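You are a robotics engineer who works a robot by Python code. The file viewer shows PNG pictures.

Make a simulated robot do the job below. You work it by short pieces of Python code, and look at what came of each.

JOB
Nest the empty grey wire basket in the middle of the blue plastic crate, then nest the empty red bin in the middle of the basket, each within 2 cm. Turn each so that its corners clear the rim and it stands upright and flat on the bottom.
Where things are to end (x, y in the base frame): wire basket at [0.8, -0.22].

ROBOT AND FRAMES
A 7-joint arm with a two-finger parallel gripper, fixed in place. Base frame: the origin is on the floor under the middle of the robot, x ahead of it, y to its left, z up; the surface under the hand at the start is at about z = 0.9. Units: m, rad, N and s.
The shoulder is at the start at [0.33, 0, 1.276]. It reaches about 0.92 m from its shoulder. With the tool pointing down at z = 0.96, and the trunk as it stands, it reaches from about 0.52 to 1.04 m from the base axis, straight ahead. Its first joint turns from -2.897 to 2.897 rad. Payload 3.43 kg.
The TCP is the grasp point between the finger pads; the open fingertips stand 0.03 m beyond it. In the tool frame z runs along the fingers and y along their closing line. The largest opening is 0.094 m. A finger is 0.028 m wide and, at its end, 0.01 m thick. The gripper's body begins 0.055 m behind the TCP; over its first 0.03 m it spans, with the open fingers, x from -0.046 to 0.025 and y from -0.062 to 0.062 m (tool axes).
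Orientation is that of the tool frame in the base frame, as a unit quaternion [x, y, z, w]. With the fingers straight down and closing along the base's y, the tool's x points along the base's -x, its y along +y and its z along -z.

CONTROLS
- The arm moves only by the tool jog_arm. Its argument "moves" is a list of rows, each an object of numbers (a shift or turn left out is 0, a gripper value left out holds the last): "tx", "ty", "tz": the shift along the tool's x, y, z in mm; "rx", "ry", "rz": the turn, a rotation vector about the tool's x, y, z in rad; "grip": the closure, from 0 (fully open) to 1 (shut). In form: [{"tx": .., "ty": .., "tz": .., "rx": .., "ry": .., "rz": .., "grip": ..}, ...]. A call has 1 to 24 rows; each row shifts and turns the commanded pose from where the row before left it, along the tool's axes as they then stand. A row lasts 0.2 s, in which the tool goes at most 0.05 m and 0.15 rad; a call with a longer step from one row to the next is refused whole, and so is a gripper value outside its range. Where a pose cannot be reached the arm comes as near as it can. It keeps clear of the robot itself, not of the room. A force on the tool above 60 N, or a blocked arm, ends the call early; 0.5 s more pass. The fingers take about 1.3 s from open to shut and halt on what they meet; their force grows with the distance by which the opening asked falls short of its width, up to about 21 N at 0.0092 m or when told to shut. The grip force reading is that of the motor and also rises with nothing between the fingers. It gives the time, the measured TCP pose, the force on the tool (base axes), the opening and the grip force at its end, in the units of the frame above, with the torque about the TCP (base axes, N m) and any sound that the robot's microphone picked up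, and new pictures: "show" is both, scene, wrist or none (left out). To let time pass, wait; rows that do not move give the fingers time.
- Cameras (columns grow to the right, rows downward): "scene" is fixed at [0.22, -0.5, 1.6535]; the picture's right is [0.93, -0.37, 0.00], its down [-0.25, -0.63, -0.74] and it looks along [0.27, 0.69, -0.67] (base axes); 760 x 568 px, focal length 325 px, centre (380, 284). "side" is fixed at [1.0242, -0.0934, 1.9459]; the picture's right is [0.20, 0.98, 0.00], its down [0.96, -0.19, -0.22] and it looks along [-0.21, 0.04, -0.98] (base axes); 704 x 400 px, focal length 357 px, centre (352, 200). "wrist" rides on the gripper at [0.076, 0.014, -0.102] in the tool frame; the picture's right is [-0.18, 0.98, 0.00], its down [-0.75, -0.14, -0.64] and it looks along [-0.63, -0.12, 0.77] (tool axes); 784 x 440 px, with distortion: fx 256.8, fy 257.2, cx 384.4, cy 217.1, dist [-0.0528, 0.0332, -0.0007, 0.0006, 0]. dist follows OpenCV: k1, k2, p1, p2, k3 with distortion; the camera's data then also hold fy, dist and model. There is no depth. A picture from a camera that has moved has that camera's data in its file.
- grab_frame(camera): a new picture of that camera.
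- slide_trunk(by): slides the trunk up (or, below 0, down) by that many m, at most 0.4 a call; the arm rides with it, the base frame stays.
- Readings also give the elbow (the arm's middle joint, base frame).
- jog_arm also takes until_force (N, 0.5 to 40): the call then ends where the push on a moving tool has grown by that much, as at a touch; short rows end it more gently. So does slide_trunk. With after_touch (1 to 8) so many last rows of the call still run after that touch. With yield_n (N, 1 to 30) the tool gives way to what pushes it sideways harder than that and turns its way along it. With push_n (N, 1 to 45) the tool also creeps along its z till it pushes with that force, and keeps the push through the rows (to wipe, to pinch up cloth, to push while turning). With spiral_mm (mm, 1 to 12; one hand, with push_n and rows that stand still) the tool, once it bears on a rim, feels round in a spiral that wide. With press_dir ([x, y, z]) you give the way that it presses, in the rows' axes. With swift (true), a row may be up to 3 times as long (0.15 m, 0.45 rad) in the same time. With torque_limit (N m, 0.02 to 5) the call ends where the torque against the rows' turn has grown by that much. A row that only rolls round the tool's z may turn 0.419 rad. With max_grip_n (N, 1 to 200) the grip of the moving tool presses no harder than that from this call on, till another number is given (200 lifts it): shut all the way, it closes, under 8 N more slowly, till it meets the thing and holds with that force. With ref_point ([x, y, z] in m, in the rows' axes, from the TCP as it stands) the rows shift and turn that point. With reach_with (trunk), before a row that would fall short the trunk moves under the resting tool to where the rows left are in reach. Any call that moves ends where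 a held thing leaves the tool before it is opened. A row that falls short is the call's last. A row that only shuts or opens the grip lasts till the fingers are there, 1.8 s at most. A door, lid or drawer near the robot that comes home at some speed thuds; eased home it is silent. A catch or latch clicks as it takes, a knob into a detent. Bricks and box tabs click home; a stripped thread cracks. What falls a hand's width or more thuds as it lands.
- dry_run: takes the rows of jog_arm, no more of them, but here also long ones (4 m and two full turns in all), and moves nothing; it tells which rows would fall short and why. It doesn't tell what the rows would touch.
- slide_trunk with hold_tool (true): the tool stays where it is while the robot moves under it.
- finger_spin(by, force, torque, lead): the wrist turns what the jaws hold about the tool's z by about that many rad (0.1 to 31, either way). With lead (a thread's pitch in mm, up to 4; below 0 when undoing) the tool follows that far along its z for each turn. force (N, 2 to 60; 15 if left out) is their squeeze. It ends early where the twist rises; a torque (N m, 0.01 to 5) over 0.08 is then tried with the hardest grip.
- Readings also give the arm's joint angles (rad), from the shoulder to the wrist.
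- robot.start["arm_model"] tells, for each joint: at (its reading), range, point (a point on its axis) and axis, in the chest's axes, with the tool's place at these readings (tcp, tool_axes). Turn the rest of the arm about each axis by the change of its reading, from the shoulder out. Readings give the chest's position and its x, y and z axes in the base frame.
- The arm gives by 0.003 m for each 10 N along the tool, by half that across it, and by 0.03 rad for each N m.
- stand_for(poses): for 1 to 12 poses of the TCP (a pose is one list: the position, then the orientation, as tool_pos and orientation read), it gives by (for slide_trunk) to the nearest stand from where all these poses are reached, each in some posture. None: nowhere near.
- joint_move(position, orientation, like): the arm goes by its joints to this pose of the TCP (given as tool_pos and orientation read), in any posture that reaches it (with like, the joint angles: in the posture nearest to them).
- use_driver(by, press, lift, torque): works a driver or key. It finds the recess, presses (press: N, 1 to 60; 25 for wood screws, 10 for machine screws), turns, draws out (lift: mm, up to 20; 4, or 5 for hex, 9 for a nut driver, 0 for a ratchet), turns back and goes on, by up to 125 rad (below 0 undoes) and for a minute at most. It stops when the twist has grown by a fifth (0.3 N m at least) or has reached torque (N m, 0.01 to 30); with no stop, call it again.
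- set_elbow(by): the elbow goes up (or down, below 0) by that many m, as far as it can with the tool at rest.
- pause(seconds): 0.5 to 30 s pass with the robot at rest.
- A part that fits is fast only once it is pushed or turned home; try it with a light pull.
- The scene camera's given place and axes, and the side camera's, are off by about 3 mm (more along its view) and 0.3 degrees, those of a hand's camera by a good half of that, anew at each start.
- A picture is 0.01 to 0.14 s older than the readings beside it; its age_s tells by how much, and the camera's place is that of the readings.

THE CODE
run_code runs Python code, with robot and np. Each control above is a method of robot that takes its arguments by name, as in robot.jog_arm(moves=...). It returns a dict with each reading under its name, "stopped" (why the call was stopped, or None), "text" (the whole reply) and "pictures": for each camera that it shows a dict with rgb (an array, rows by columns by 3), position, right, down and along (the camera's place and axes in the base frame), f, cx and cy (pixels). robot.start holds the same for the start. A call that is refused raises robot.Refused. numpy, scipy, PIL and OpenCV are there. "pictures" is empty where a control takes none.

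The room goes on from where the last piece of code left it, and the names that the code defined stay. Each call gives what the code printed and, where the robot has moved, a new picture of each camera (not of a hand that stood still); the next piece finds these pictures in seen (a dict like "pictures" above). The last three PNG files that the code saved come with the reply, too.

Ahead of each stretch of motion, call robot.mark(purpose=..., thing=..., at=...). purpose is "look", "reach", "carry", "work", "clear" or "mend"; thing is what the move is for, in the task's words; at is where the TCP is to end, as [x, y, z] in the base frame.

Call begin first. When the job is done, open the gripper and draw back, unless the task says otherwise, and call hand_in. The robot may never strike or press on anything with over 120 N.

Request:
begin()

```text
The code runs in /workdir/runs/start0.
t: 0.0
tool_pos: [0.6018, 0.2606, 1.2186]
orientation: [-0.001, 1.0, -0.001, 0.0]
ft_force: [-0.3, -0.7, 0.3]
moment: [0.02, -0.02, -0.02]
finger_gap: 0.0943
grip_force: 0.1
joint angles: [-1.696, 1.587, 1.159, 1.944, -1.744, -1.946, -0.284]
elbow: [0.3183, 0.3731, 1.2953]
trunk travel left (down, up): [-0.471, 0.139]
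chest position: [0.3307, 0.0, 1.2764]
chest axes: [[1.0, 0.0004, -0.0001], [-0.0004, 1.0, -0.0001], [0.0001, 0.0001, 1.0]]
at 0 s; pictures: scene, wrist, side
```

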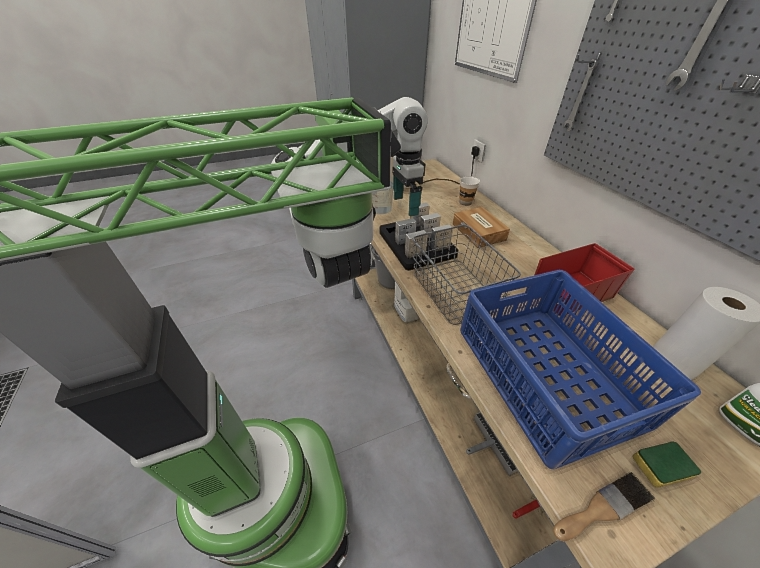

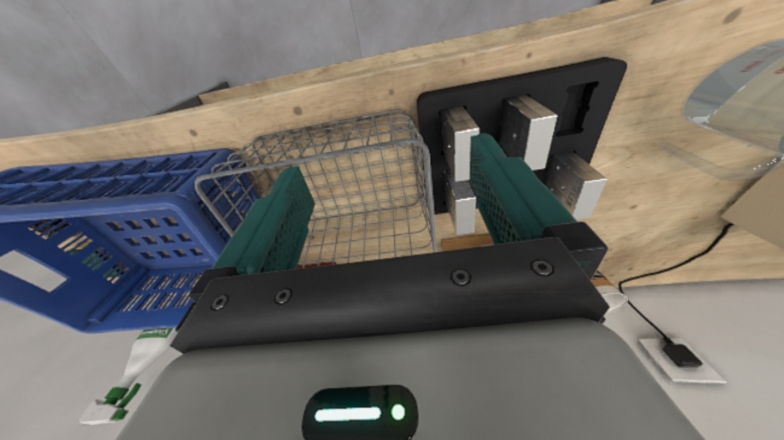

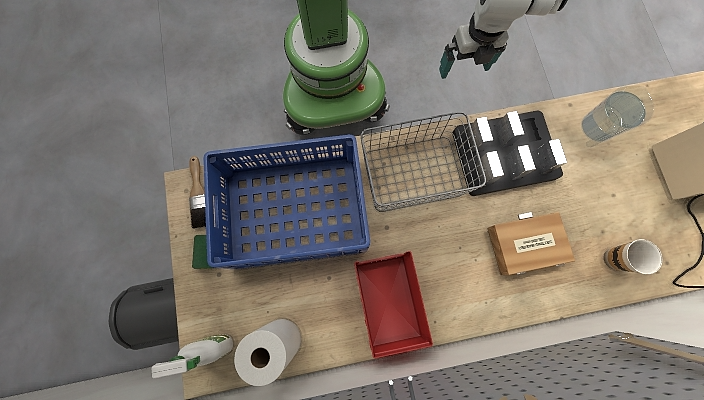

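```python
import numpy as np, cv2
from PIL import Image
S=robot.start
print(S.keys())
for k,v in S['pictures'].items():
    print(k,{a:b for a,b in v.items() if a!='rgb'})
print(S['arm_model'])
P0=S['pictures']
def crop(p,x0,y0,x1,y1,s,name,grid=True):
    im=p['rgb'][y0:y1,x0:x1]
    im=cv2.resize(np.ascontiguousarray(im),None,fx=s,fy=s,interpolation=cv2.INTER_CUBIC)
    if grid:
        for x in range((x0+9)//10*10,x1,10):
            X=int((x-x0+0.5)*s)
            cv2.line(im,(X,0),(X,8),(255,255,0),1)
            if x%20==0: cv2.putText(im,str(x),(X-12,20),cv2.FONT_HERSHEY_SIMPLEX,0.4,(255,255,0),1)
        for y in range((y0+9)//10*10,y1,10):
            Y=int((y-y0+0.5)*s)
            cv2.line(im,(0,Y),(8,Y),(255,255,0),1)
            if y%20==0: cv2.putText(im,str(y),(10,Y+4),cv2.FONT_HERSHEY_SIMPLEX,0.4,(255,255,0),1)
    Image.fromarray(im).save(name)
crop(P0['side'],190,100,510,380,4,'a.png')
crop(P0['scene'],390,200,720,490,4,'b.png')
```

```text
dict_keys(['stopped', 'text', 't', 'tool_pos', 'orientation', 'ft_force', 'moment', 'finger_gap', 'grip_force', 'joint angles', 'elbow', 'trunk travel left (down, up)', 'chest position', 'chest axes', 'pictures', 'arm_model'])
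scene {'position': array([ 0.22  , -0.5   ,  1.6535]), 'right': array([ 0.9307, -0.3658,  0.    ]), 'down': array([-0.2466, -0.6274, -0.7387]), 'along': array([ 0.2702,  0.6875, -0.6741]), 'f': 324.6, 'cx': 380.0, 'cy': 284.0, 'age_s': 0.073}
wrist {'position': array([0.5257, 0.2769, 1.3206]), 'right': array([0.1837, 0.983 , 0.0012]), 'down': array([ 0.7528, -0.1415,  0.6429]), 'along': array([ 0.6321, -0.1173, -0.766 ]), 'f': 256.8, 'cx': 384.4, 'cy': 217.1, 'fy': 257.2, 'dist': array([-0.0528,  0.0332, -0.0007,  0.0006,  0.    ]), 'model': 'radial', 'age_s': 0.086}
side {'position': array([ 1.0242, -0.0934,  1.9459]), 'right': array([0.1972, 0.9804, 0.    ]), 'down': array([ 0.9571, -0.1925, -0.2167]), 'along': array([-0.2125,  0.0427, -0.9762]), 'f': 357.1, 'cx': 352.0, 'cy': 200.0, 'age_s': 0.101}
{'at': [-1.69681, 1.58633, 1.15907, 1.94482, -1.74446, -1.94639, -0.28484], 'range': [[-2.86234, 2.86234], [-1.15192, 2.16421], [-2.56563, 2.56563], [0.03491, 2.56563], [-2.86234, 2.86234], [-2.00713, 2.00713], [-3.00197, 3.00197]], 'point': [[-0.0002, -0.0002, 0.1003], [-0.0002, -0.0002, 0.0003], [-0.0141, 0.1102, 0.002], [-0.0126, 0.3719, 0.0211], [0.0895, 0.3806, 0.0657], [0.2711, 0.2601, 0.1478], [0.2711, 0.2602, 0.0778]], 'axis': [[0.0001, 0.0001, -1.0], [0.9921, 0.1256, 0.0001], [-0.1256, 0.992, 0.0156], [0.3954, 0.0645, -0.9162], [0.8929, -0.2611, 0.3669], [-0.2806, -0.9598, -0.0001], [0.0001, 0.0001, -1.0]], 'slides': [False, False, False, False, False, False, False], 'tcp': [0.2711, 0.2602, -0.0572], 'tool_axes': [[-1.0, -0.0005, -0.0001], [-0.0005, 1.0, 0.0001], [0.0001, 0.0001, -1.0]]}
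at 0 s; pictures: a.png, b.png
```

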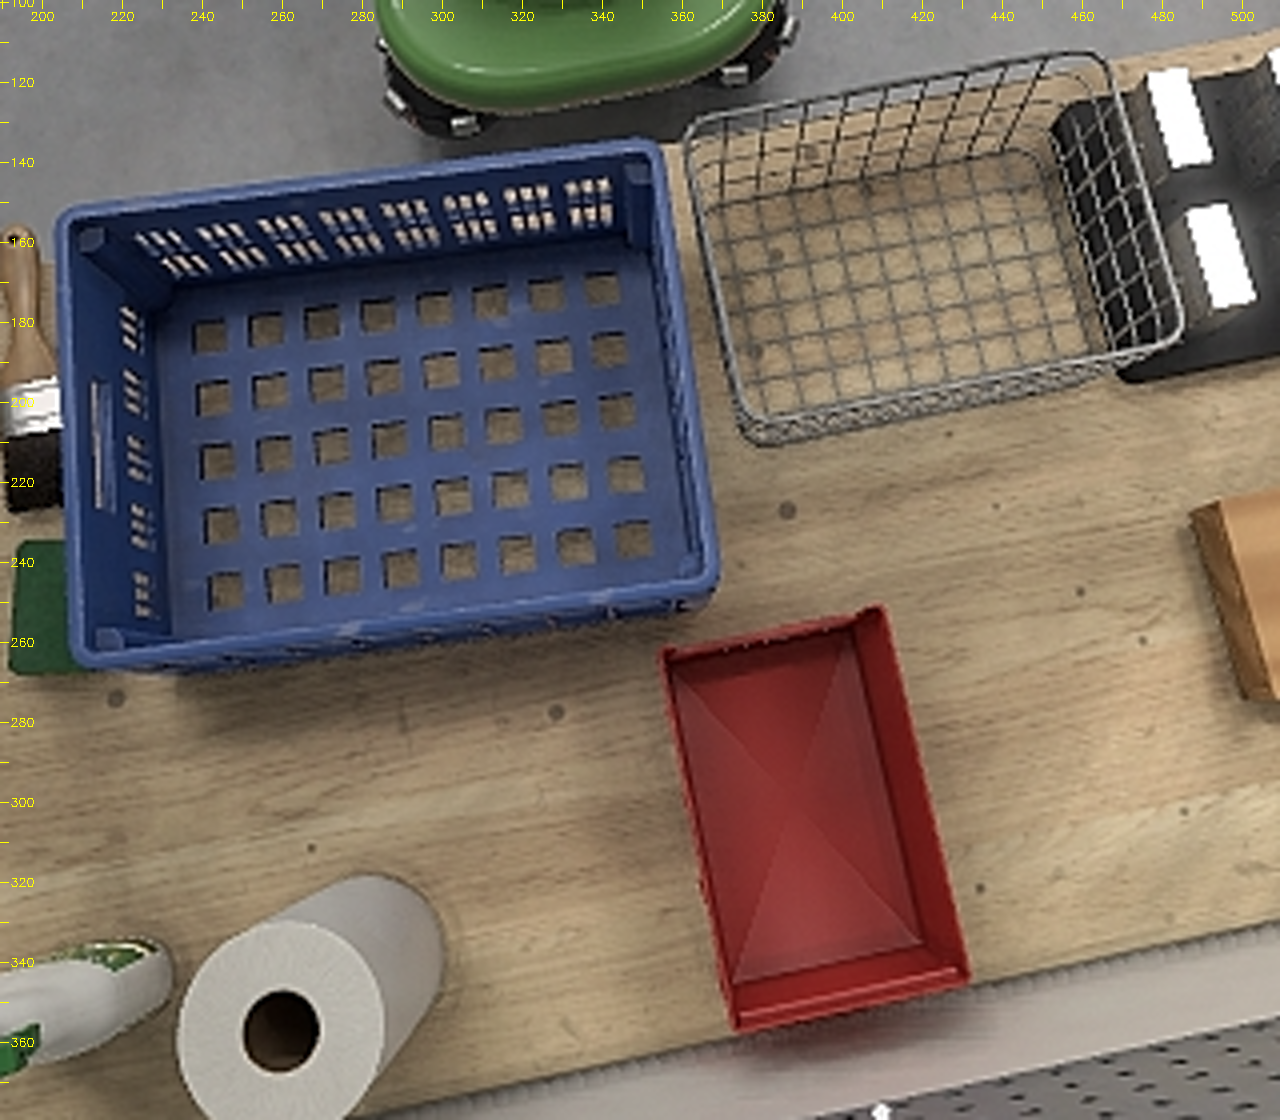

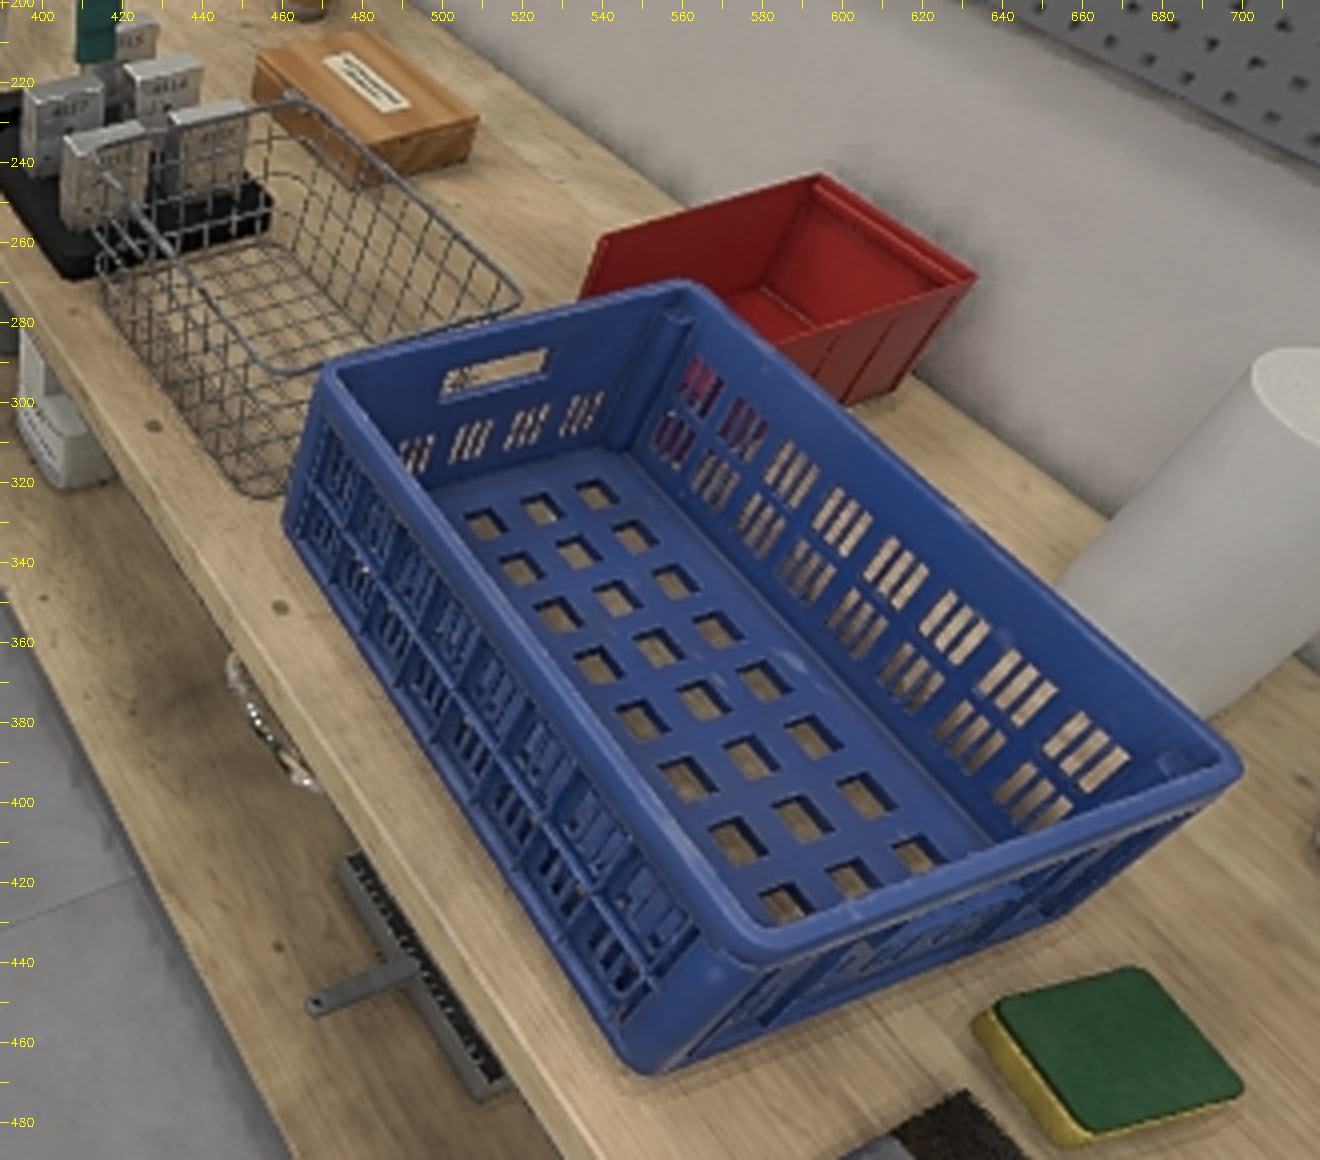

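```python
crop(P0['side'],350,100,500,220,8,'a.png')
crop(P0['scene'],400,210,540,335,8,'b.png')
crop(P0['wrist'],170,80,480,290,4,'c.png')
```

```text
at 0 s; pictures: a.png, b.png, c.png
```

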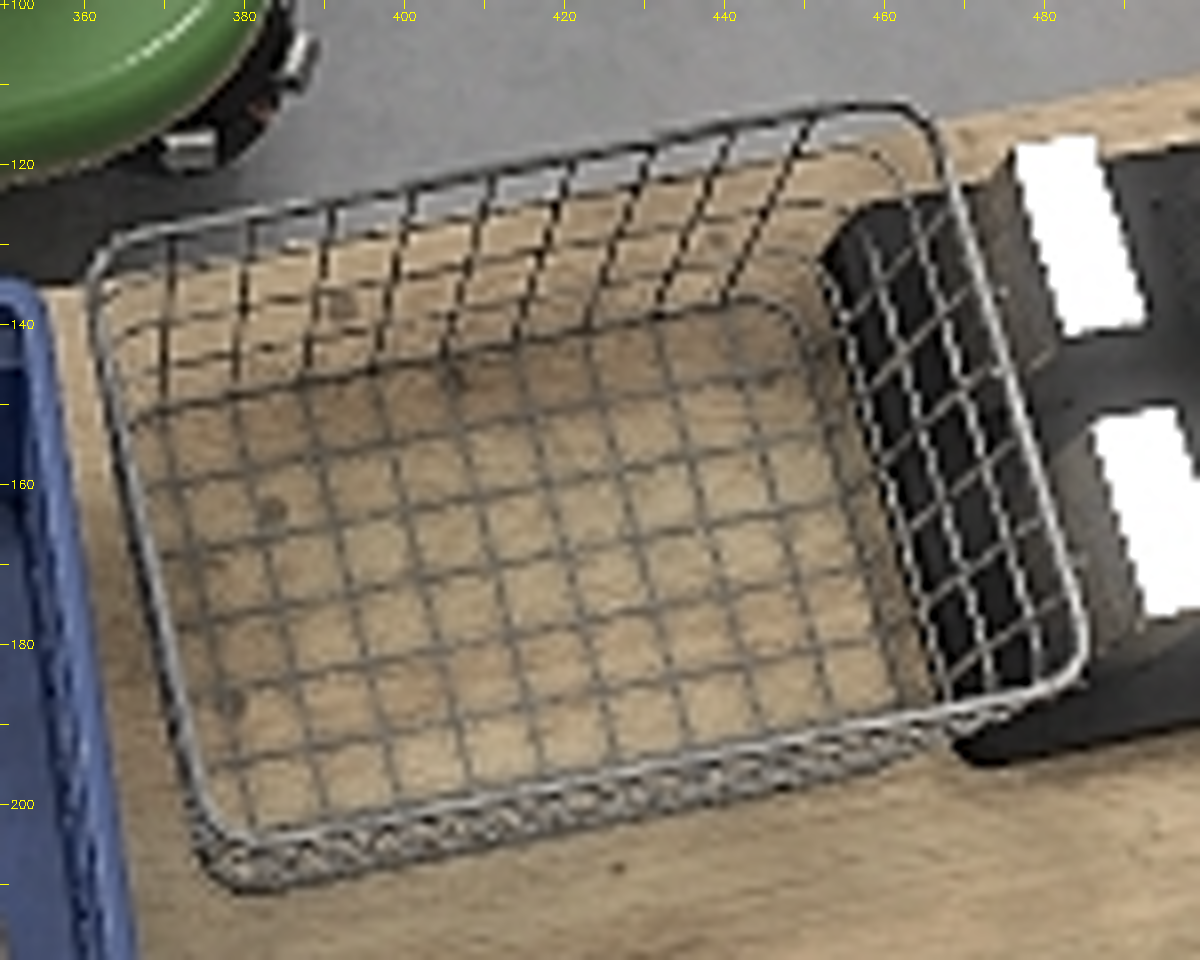

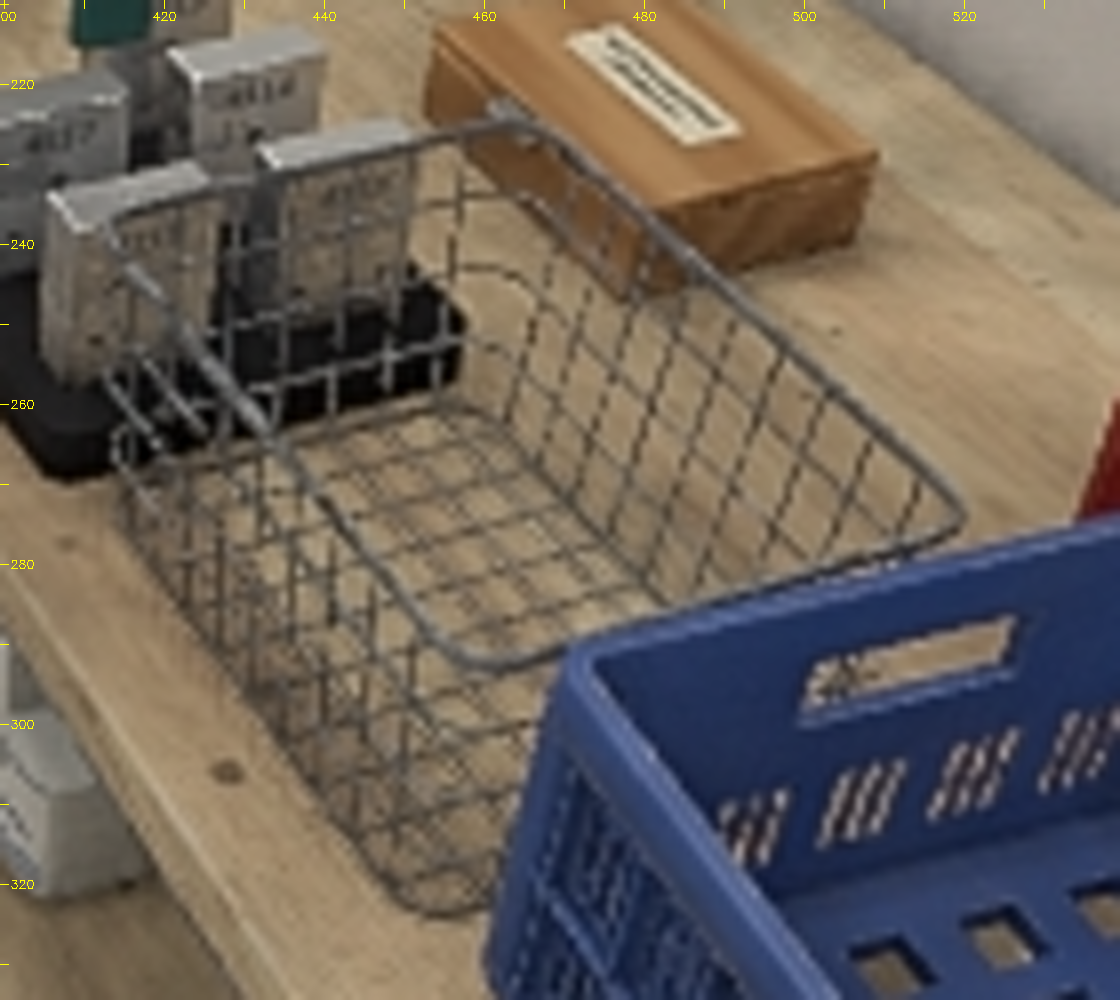

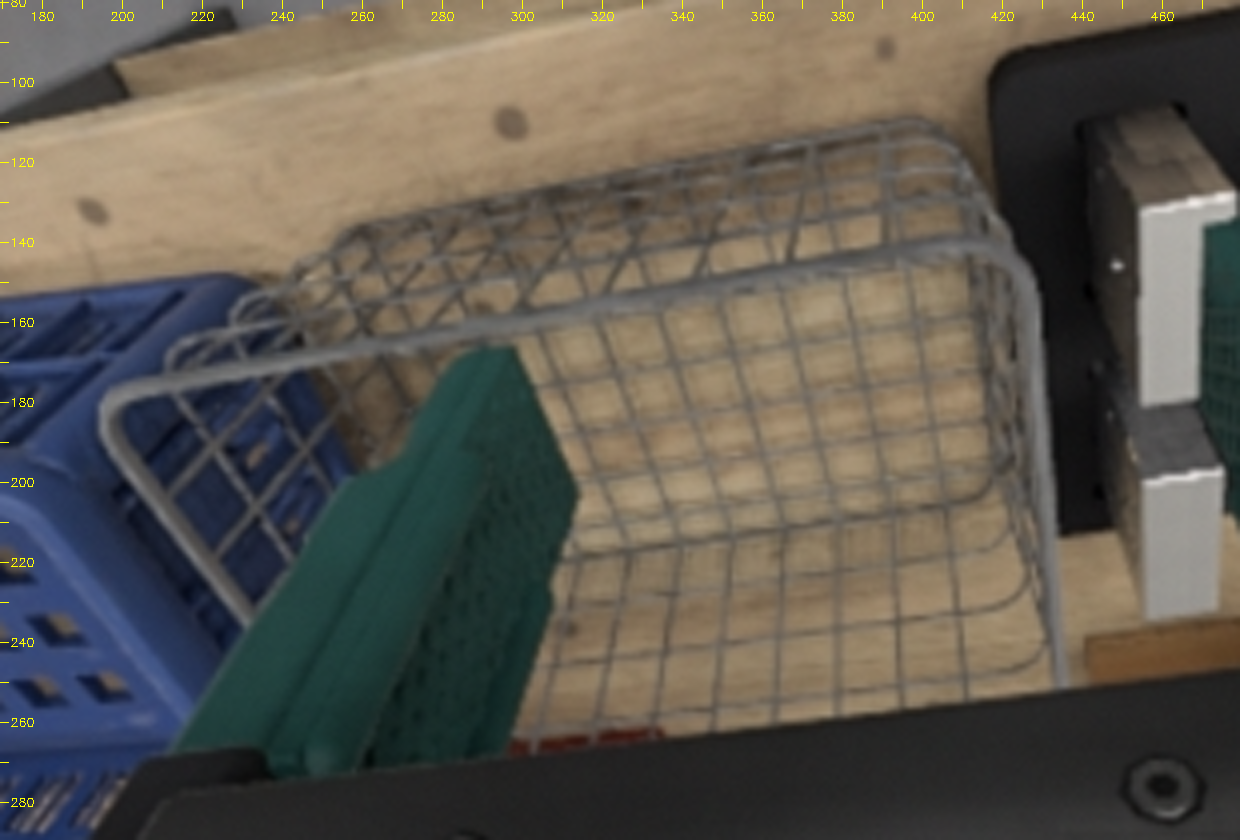

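```python
from scipy.optimize import least_squares
from scipy.spatial.transform import Rotation as Rot
def proj(p,X):
    X=np.atleast_2d(np.array(X,float))-p['position']
    c=np.stack([X@p['right'],X@p['down'],X@p['along']],1)
    x=c[:,0]/c[:,2]; y=c[:,1]/c[:,2]
    if 'dist' in p:
        k1,k2,p1,p2,k3=p['dist']; r2=x*x+y*y
        d=1+k1*r2+k2*r2**2+k3*r2**3
        x,y=x*d+2*p1*x*y+p2*(r2+2*x*x), y*d+p1*(r2+2*y*y)+2*p2*x*y
    return np.stack([p['cx']+p['f']*x,p['cy']+p.get('fy',p['f'])*y],1)
def ray(p,uv):
    u,v=uv
    if 'dist' in p:
        K=np.array([[p['f'],0,p['cx']],[0,p['fy'],p['cy']],[0,0,1]])
        x,y=cv2.undistortPoints(np.array([[[u,v]]],float),K,np.array(p['dist'],float))[0,0]
    else:
        x=(u-p['cx'])/p['f']; y=(v-p['cy'])/p['f']
    d=x*p['right']+y*p['down']+p['along']
    return d/np.linalg.norm(d)
def atz(p,uv,z):
    d=ray(p,uv); return p['position']+d*(z-p['position'][2])/d[2]
def tri(*obs):
    A=np.zeros((3,3));b=np.zeros(3)
    for p,uv in obs:
        d=ray(p,uv);M=np.eye(3)-np.outer(d,d);A+=M;b+=M@p['position']
    X=np.linalg.solve(A,b)
    return X.round(4),[ (proj(p,X)[0]-np.array(uv)).round(1) for p,uv in obs]
def cp(x0,y0,s,pts): return [(x0+X/s-0.5,y0+Y/s-0.5) for X,Y in pts]
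sd,sc,wr=P0['side'],P0['scene'],P0['wrist']
# knots
print('knot1',tri((sd,cp(350,100,8,[(341,303)])[0]),(sc,cp(400,210,8,[(228,771)])[0]),(wr,cp(170,80,4,[(511,123)])[0])))
print('knot2',tri((sd,cp(350,100,8,[(716,240)])[0]),(sc,cp(400,210,8,[(67,542)])[0]),(wr,cp(170,80,4,[(885,48)])[0])))
def rr(cx,cy,yaw,a,b,r,z,n=12,m=40):
    pts=[]
    cs=[(a-r,b-r),(-a+r,b-r),(-a+r,-b+r),(a-r,-b+r)]
    for i,(x,y) in enumerate(cs):
        for t in np.linspace(i*np.pi/2,(i+1)*np.pi/2,n): pts.append((x+r*np.cos(t),y+r*np.sin(t)))
        x2,y2=cs[(i+1)%4]; t=(i+1)*np.pi/2
        for s in np.linspace(0,1,m)[1:-1]: pts.append((x+(x2-x)*s+r*np.cos(t),y+(y2-y)*s+r*np.sin(t)))
    pts=np.array(pts); c,s=np.cos(yaw),np.sin(yaw)
    return np.stack([cx+c*pts[:,0]-s*pts[:,1],cy+s*pts[:,0]+c*pts[:,1],np.full(len(pts),z)],1)
def dpoly(uv,poly):
    A=poly;B=np.roll(poly,-1,0);d=B-A
    t=np.clip(((uv-A)*d).sum(1)/((d*d).sum(1)+1e-12),0,1)
    e=A+d*t[:,None]-uv; i=np.argmin((e*e).sum(1))
    return np.linalg.norm(e[i])*np.sign(d[i,0]*e[i,1]-d[i,1]*e[i,0])
def fitrr(obs,x0):
    def f(x):
        M=rr(*x); out=[]
        for p,pts in obs:
            poly=proj(p,M)
            out+=[dpoly(np.array(uv),poly) for uv in pts]
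        return out
    r=least_squares(f,x0,x_scale=0.01)
    return r.x,r.fun
bs=cp(350,100,8,[(170,229),(330,202),(490,172),(650,143),(810,114),(905,110),(945,160),(985,290),(1030,440),(1075,590),(1080,660),(1020,692),(800,735),(600,772),(400,811),(260,837),(205,805),(170,680),(130,500),(98,340),(100,265)])
bc=cp(400,210,8,[(160,203),(340,162),(450,134),(520,122),(590,170),(700,270),(830,390),(940,490),(955,522),(880,550),(530,657),(470,662),(420,615),(340,525),(250,412),(150,290),(105,225)])
bw=cp(170,80,4,[(170,383),(350,350),(600,308),(800,270),(950,247),(1010,265),(1032,340),(1045,500),(1058,660),(110,410),(160,500),(240,610)])
for obs in ([(sd,bs),(sc,bc),(wr,bw)],[(sd,bs),(sc,bc)],[(sd,bs),(wr,bw)],[(sc,bc),(wr,bw)]):
    x,r=fitrr(obs,[0.72,0.12,0,0.1,0.14,0.02,1.02]); print(x.round(4),np.abs(r).max().round(2),np.std(r).round(2))
crop(P0['side'],340,240,450,370,8,'a.png')
crop(P0['scene'],520,230,650,320,9,'b.png')
```

```text
knot1 (array([0.6267, 0.1153, 0.9007]), [array([0.3, 0.4]), array([-0.1, -0.1]), array([-1.1, -0.6])])
knot2 (array([0.628 , 0.2668, 0.8982]), [array([0.5, 0. ]), array([0.2, 0. ]), array([-0.8, -0.7])])
[ 0.7506  0.1516 -0.0071  0.1047  0.148   0.0211  1.0464] 1.21 0.49
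[ 0.7497  0.1514 -0.0025  0.1056  0.1476  0.0206  1.0458] 1.21 0.37
[ 0.7508  0.1515 -0.0076  0.1047  0.1483  0.0216  1.0467] 0.89 0.36
[0.7507 0.152  0.0035 0.104  0.1466 0.623  1.0471] 2.45 0.93
at 0 s; pictures: a.png, b.png
```

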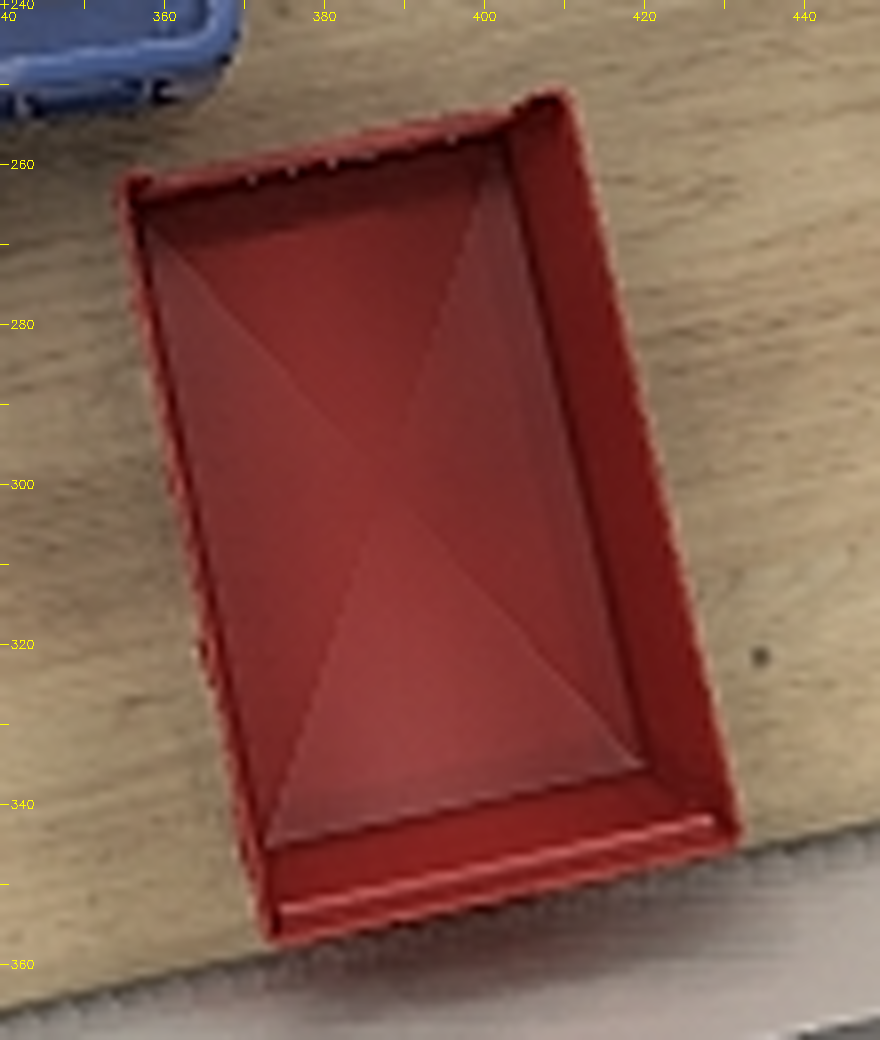

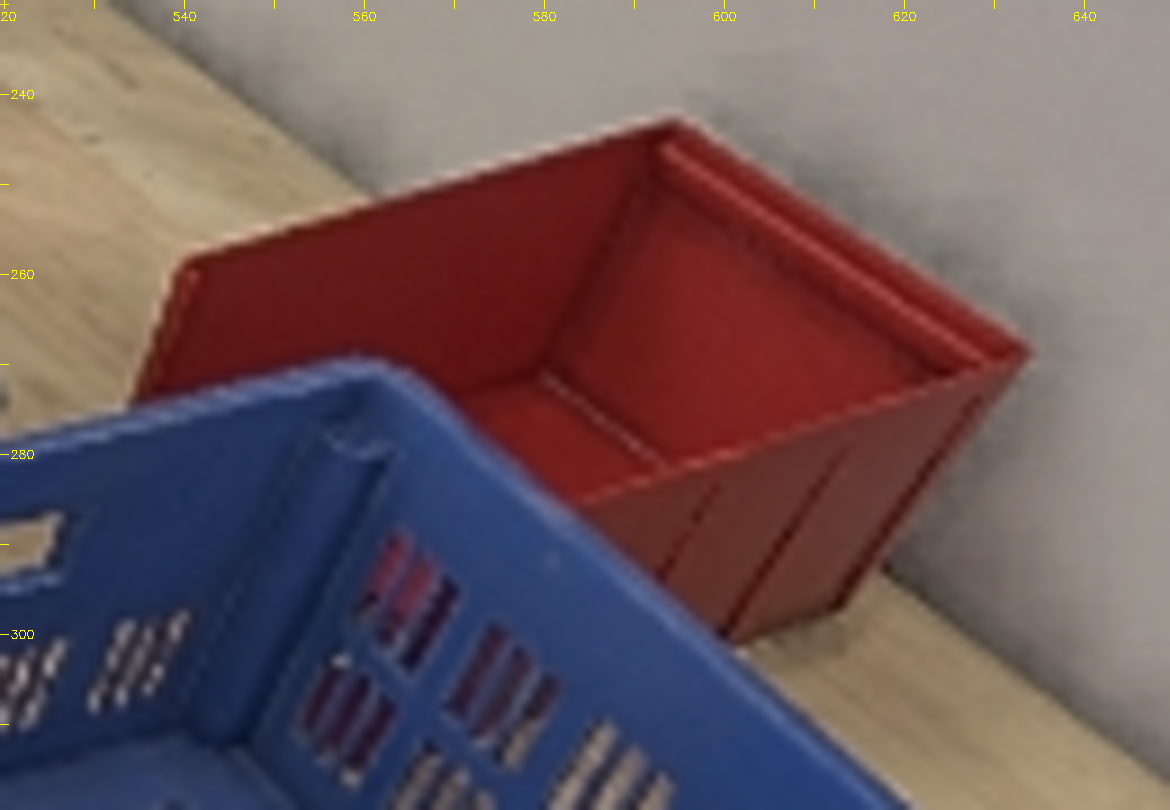

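```python
s_=lambda X,Y: cp(340,240,8,[(X,Y)])[0]
c_=lambda X,Y: cp(520,230,9,[(X,Y)])[0]
print('back +y top',tri((sd,s_(740,842)),(sc,c_(677,119))))
print('back -y top',tri((sd,s_(265,945)),(sc,c_(1031,350))))
print('inner back +y floor',tri((sd,s_(646,768)),(sc,c_(542,372))))
for z in (1.0,1.02,1.025,1.03):
    print(z,'front top +y',atz(sc,c_(186,260),z).round(4),proj(sd,atz(sc,c_(186,260),z)).round(1), 'side corners',[atz(sd,s_(*q),z).round(4) for q in [(568,90),(120,180)]])
print('floor',[atz(sd,s_(*q),0.903).round(4) for q in [(646,768),(266,850),(142,212),(500,140)]])
print('bottom back -y',atz(sc,c_(845,606),0.9))
# crate outer rim
cs=cp(190,100,4,[(150,198),(350,173),(550,147),(640,139),(664,160),(680,290),(700,440),(718,570),(700,592),(500,617),(300,643),(100,668),(70,650),(63,450),(56,230),(70,208)])
cc=cp(390,200,4,[(400,344),(550,307),(670,279),(705,287),(850,412),(1050,585),(1230,742),(1243,770),(1100,830),(900,905),(780,950),(735,940),(600,760),(450,550),(322,380),(335,360)])
x,r=fitrr([(sd,cs),(sc,cc)],[0.8,-0.22,0,0.15,0.2,0.02,1.04]); print(x.round(4),np.round(r,1))
crop(P0['side'],195,125,380,280,7,'a.png')
crop(P0['scene'],455,260,710,475,5,'b.png')
```

```text
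back +y top (array([1.2135, 0.0673, 1.0254]), [array([ 0.5, -0.4]), array([0.4, 0.2])])
back -y top (array([ 1.2129, -0.0789,  1.0269]), [array([ 0.8, -0.7]), array([0.9, 0.3])])
inner back +y floor (array([1.2079, 0.0626, 0.9081]), [array([ 0.6, -0.5]), array([0.6, 0.3])])
1.0 front top +y [1.0147 0.0906 1.    ] [[420.3 261.4]] side corners [array([0.9827, 0.0719, 1.    ]), array([ 0.9823, -0.0783,  1.    ])]
1.02 front top +y [0.9904 0.0725 1.02  ] [[412.7 253. ]] side corners [array([0.9836, 0.0684, 1.02  ]), array([ 0.9832, -0.0787,  1.02  ])]
1.025 front top +y [0.9843 0.068  1.025 ] [[410.7 250.9]] side corners [array([0.9838, 0.0675, 1.025 ]), array([ 0.9834, -0.0787,  1.025 ])]
1.03 front top +y [0.9782 0.0635 1.03  ] [[408.8 248.7]] side corners [array([0.984 , 0.0666, 1.03  ]), array([ 0.9836, -0.0788,  1.03  ])]
floor [array([1.2098, 0.0613, 0.903 ]), array([ 1.2099, -0.0727,  0.903 ]), array([ 0.9906, -0.0713,  0.903 ]), array([0.9911, 0.0606, 0.903 ])]
bottom back -y [ 1.21597557 -0.07179127  0.9       ]
[ 0.7933 -0.2208 -0.0734  0.1503  0.1978  0.0157  1.0694] [ 1.1  0.8  0.2  0.8  0.1  0.5  0.6  0.4  0.2  0.4  0.2  0.3 -0.6 -0.5
 -0.1  0.7 -0.3 -1.  -1.1  0.1 -0.1 -0.6 -0.8  0.2  0.4  0.3  0.1 -1.2
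 -1.2 -0.1 -0.5 -0. ]
at 0 s; pictures: a.png, b.png
```

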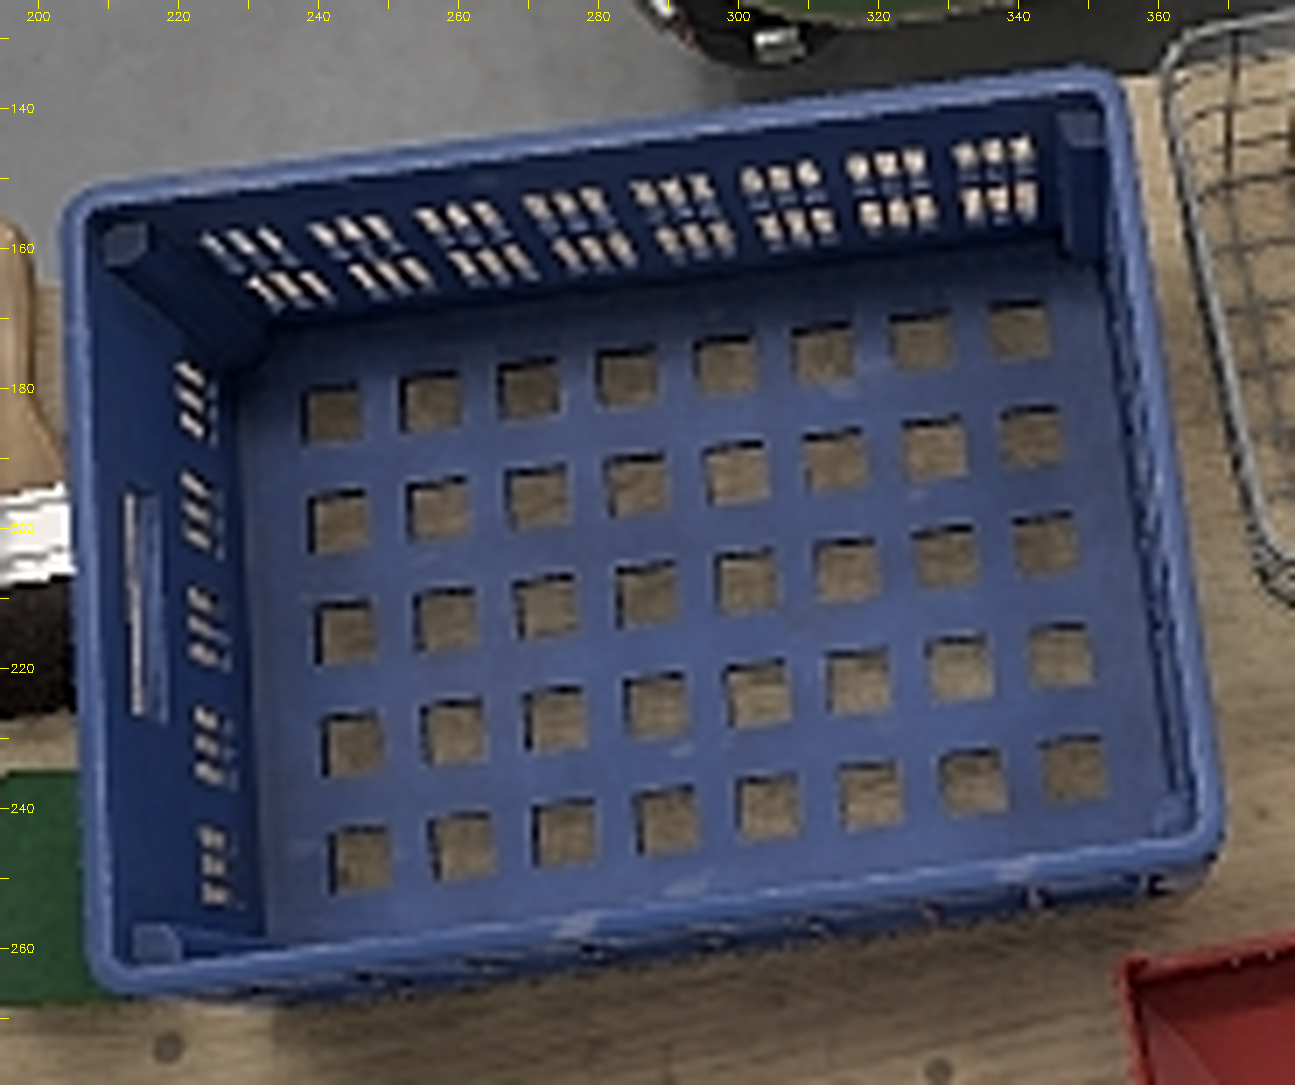

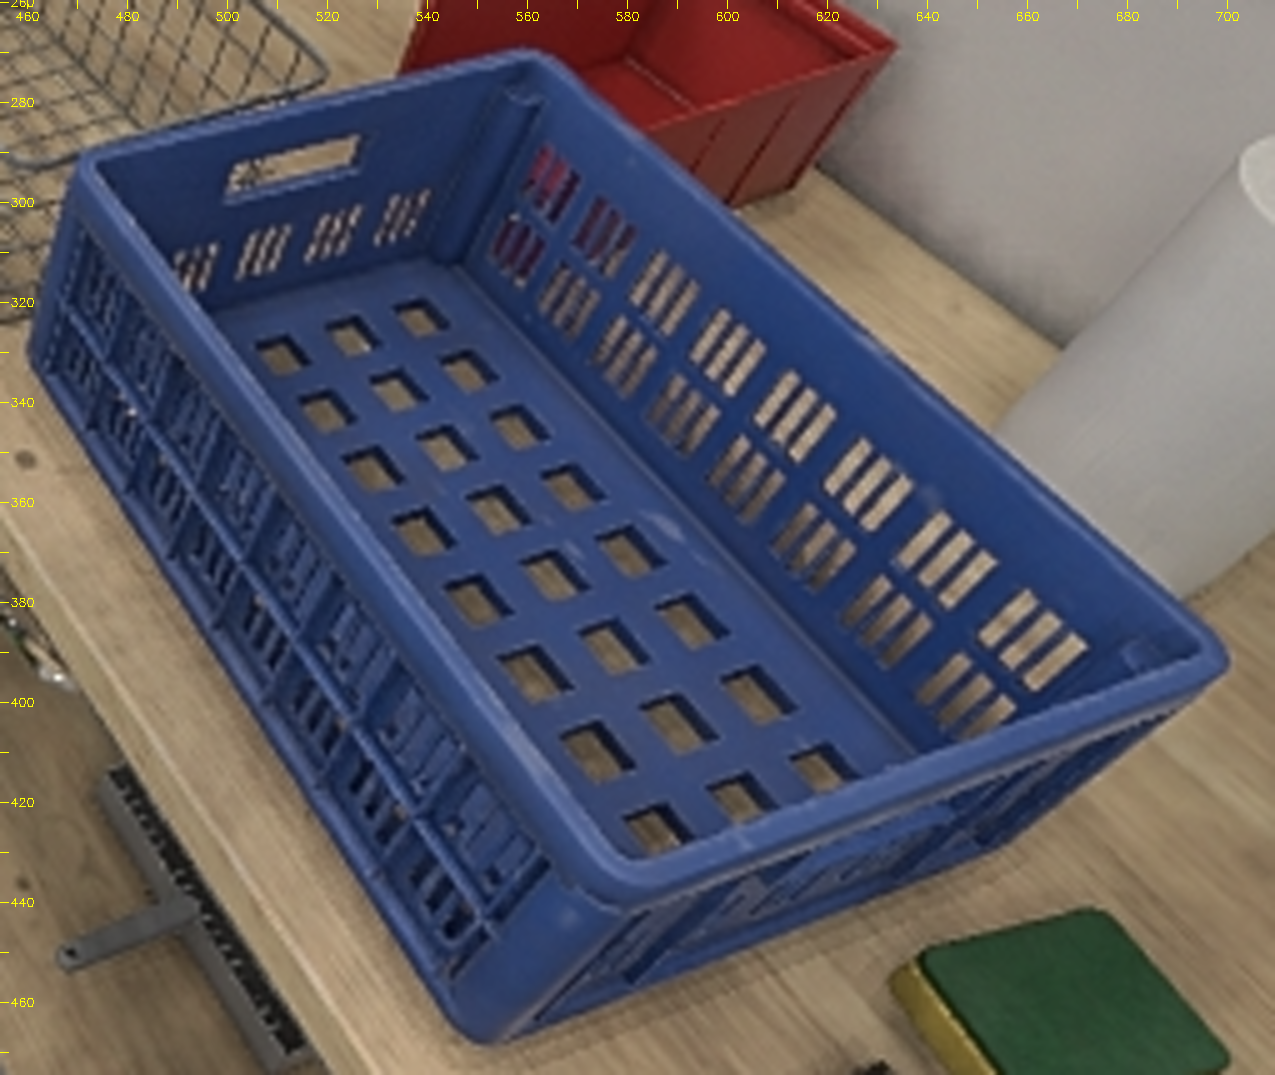

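```python
hs={(0,0):(333,415),(7,0):(1018,330),(0,4):(360,860),(7,4):(1073,768),(3,2):(647,594),(4,2):(746,582),(7,2):(1044,544),(0,2):(345,632)}
hc={(7,4):(421,318),(7,3):(351,336),(7,2):(282,356),(4,4):(572,487),(4,2):(423,532),(1,4):(758,695),(1,2):(597,753),(1,3):(678,723)}
def f(x):
    cx,cy,yaw,px,py,z=x;c,s=np.cos(yaw),np.sin(yaw);o=[]
    for p,H,a in ((sd,hs,(195,125,7)),(sc,hc,(455,260,5))):
        for (i,j),q in H.items():
            u=(j-2)*px;v=(i-3.5)*py
            o+=list(proj(p,[cx+c*u-s*v,cy+s*u+c*v,z])[0]-np.array(cp(*a,[q])[0]))
    return o
r=least_squares(f,[0.79,-0.22,-0.07,0.05,0.04,0.908],x_scale=0.01);print(r.x.round(4),r.fun.round(1))
# basket bottom
b2s=cp(350,100,8,[(165,412),(380,371),(590,328),(740,300),(790,320),(845,500),(895,690),(240,890),(500,845),(700,806),(195,845)])
b2c=cp(400,210,8,[(445,402),(350,425),(530,460),(620,550),(420,910),(360,860),(290,745),(200,620),(480,910)])
b2w=cp(170,80,4,[(360,232),(600,180),(850,128),(930,125),(985,490),(800,528),(620,552)])
x,r=fitrr([(sd,b2s),(sc,b2c),(wr,b2w)],[0.75,0.15,0,0.095,0.135,0.02,0.903]); print(x.round(4),np.round(r,1))
crop(P0['side'],425,0,575,95,8,'a.png')
crop(P0['scene'],360,90,450,225,8,'b.png')
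crop(P0['wrist'],150,100,640,370,2,'c.png')
```

```text
[ 0.7907 -0.2205 -0.0675  0.0478  0.0423  0.9122] [-0.2 -0.   0.  -0.3  0.2 -0.1  0.3 -0.3  0.1  0.   0.2 -0.1  0.3 -0.2
  0.2  0.1  0.1 -0.   0.4  0.1  0.3 -0.1  0.   0.1  0.2  0.3 -0.2  0.1
 -0.  -0.1  0.   0.1]
[0.7518 0.1497 0.0042 0.0961 0.1361 0.0159 0.9031] [ 0.1  0.2 -0.   0.1  0.5  0.1  0.5  0.8  0.  -0.2 -0.3 -0.3 -0.5  0.6
  0.1  0.2 -1.5 -0.1  0.1 -0.1  0.7  0.1 -0.3 -0.2 -0.4 -0.7  0.1]
at 0 s; pictures: a.png, b.png, c.png
```

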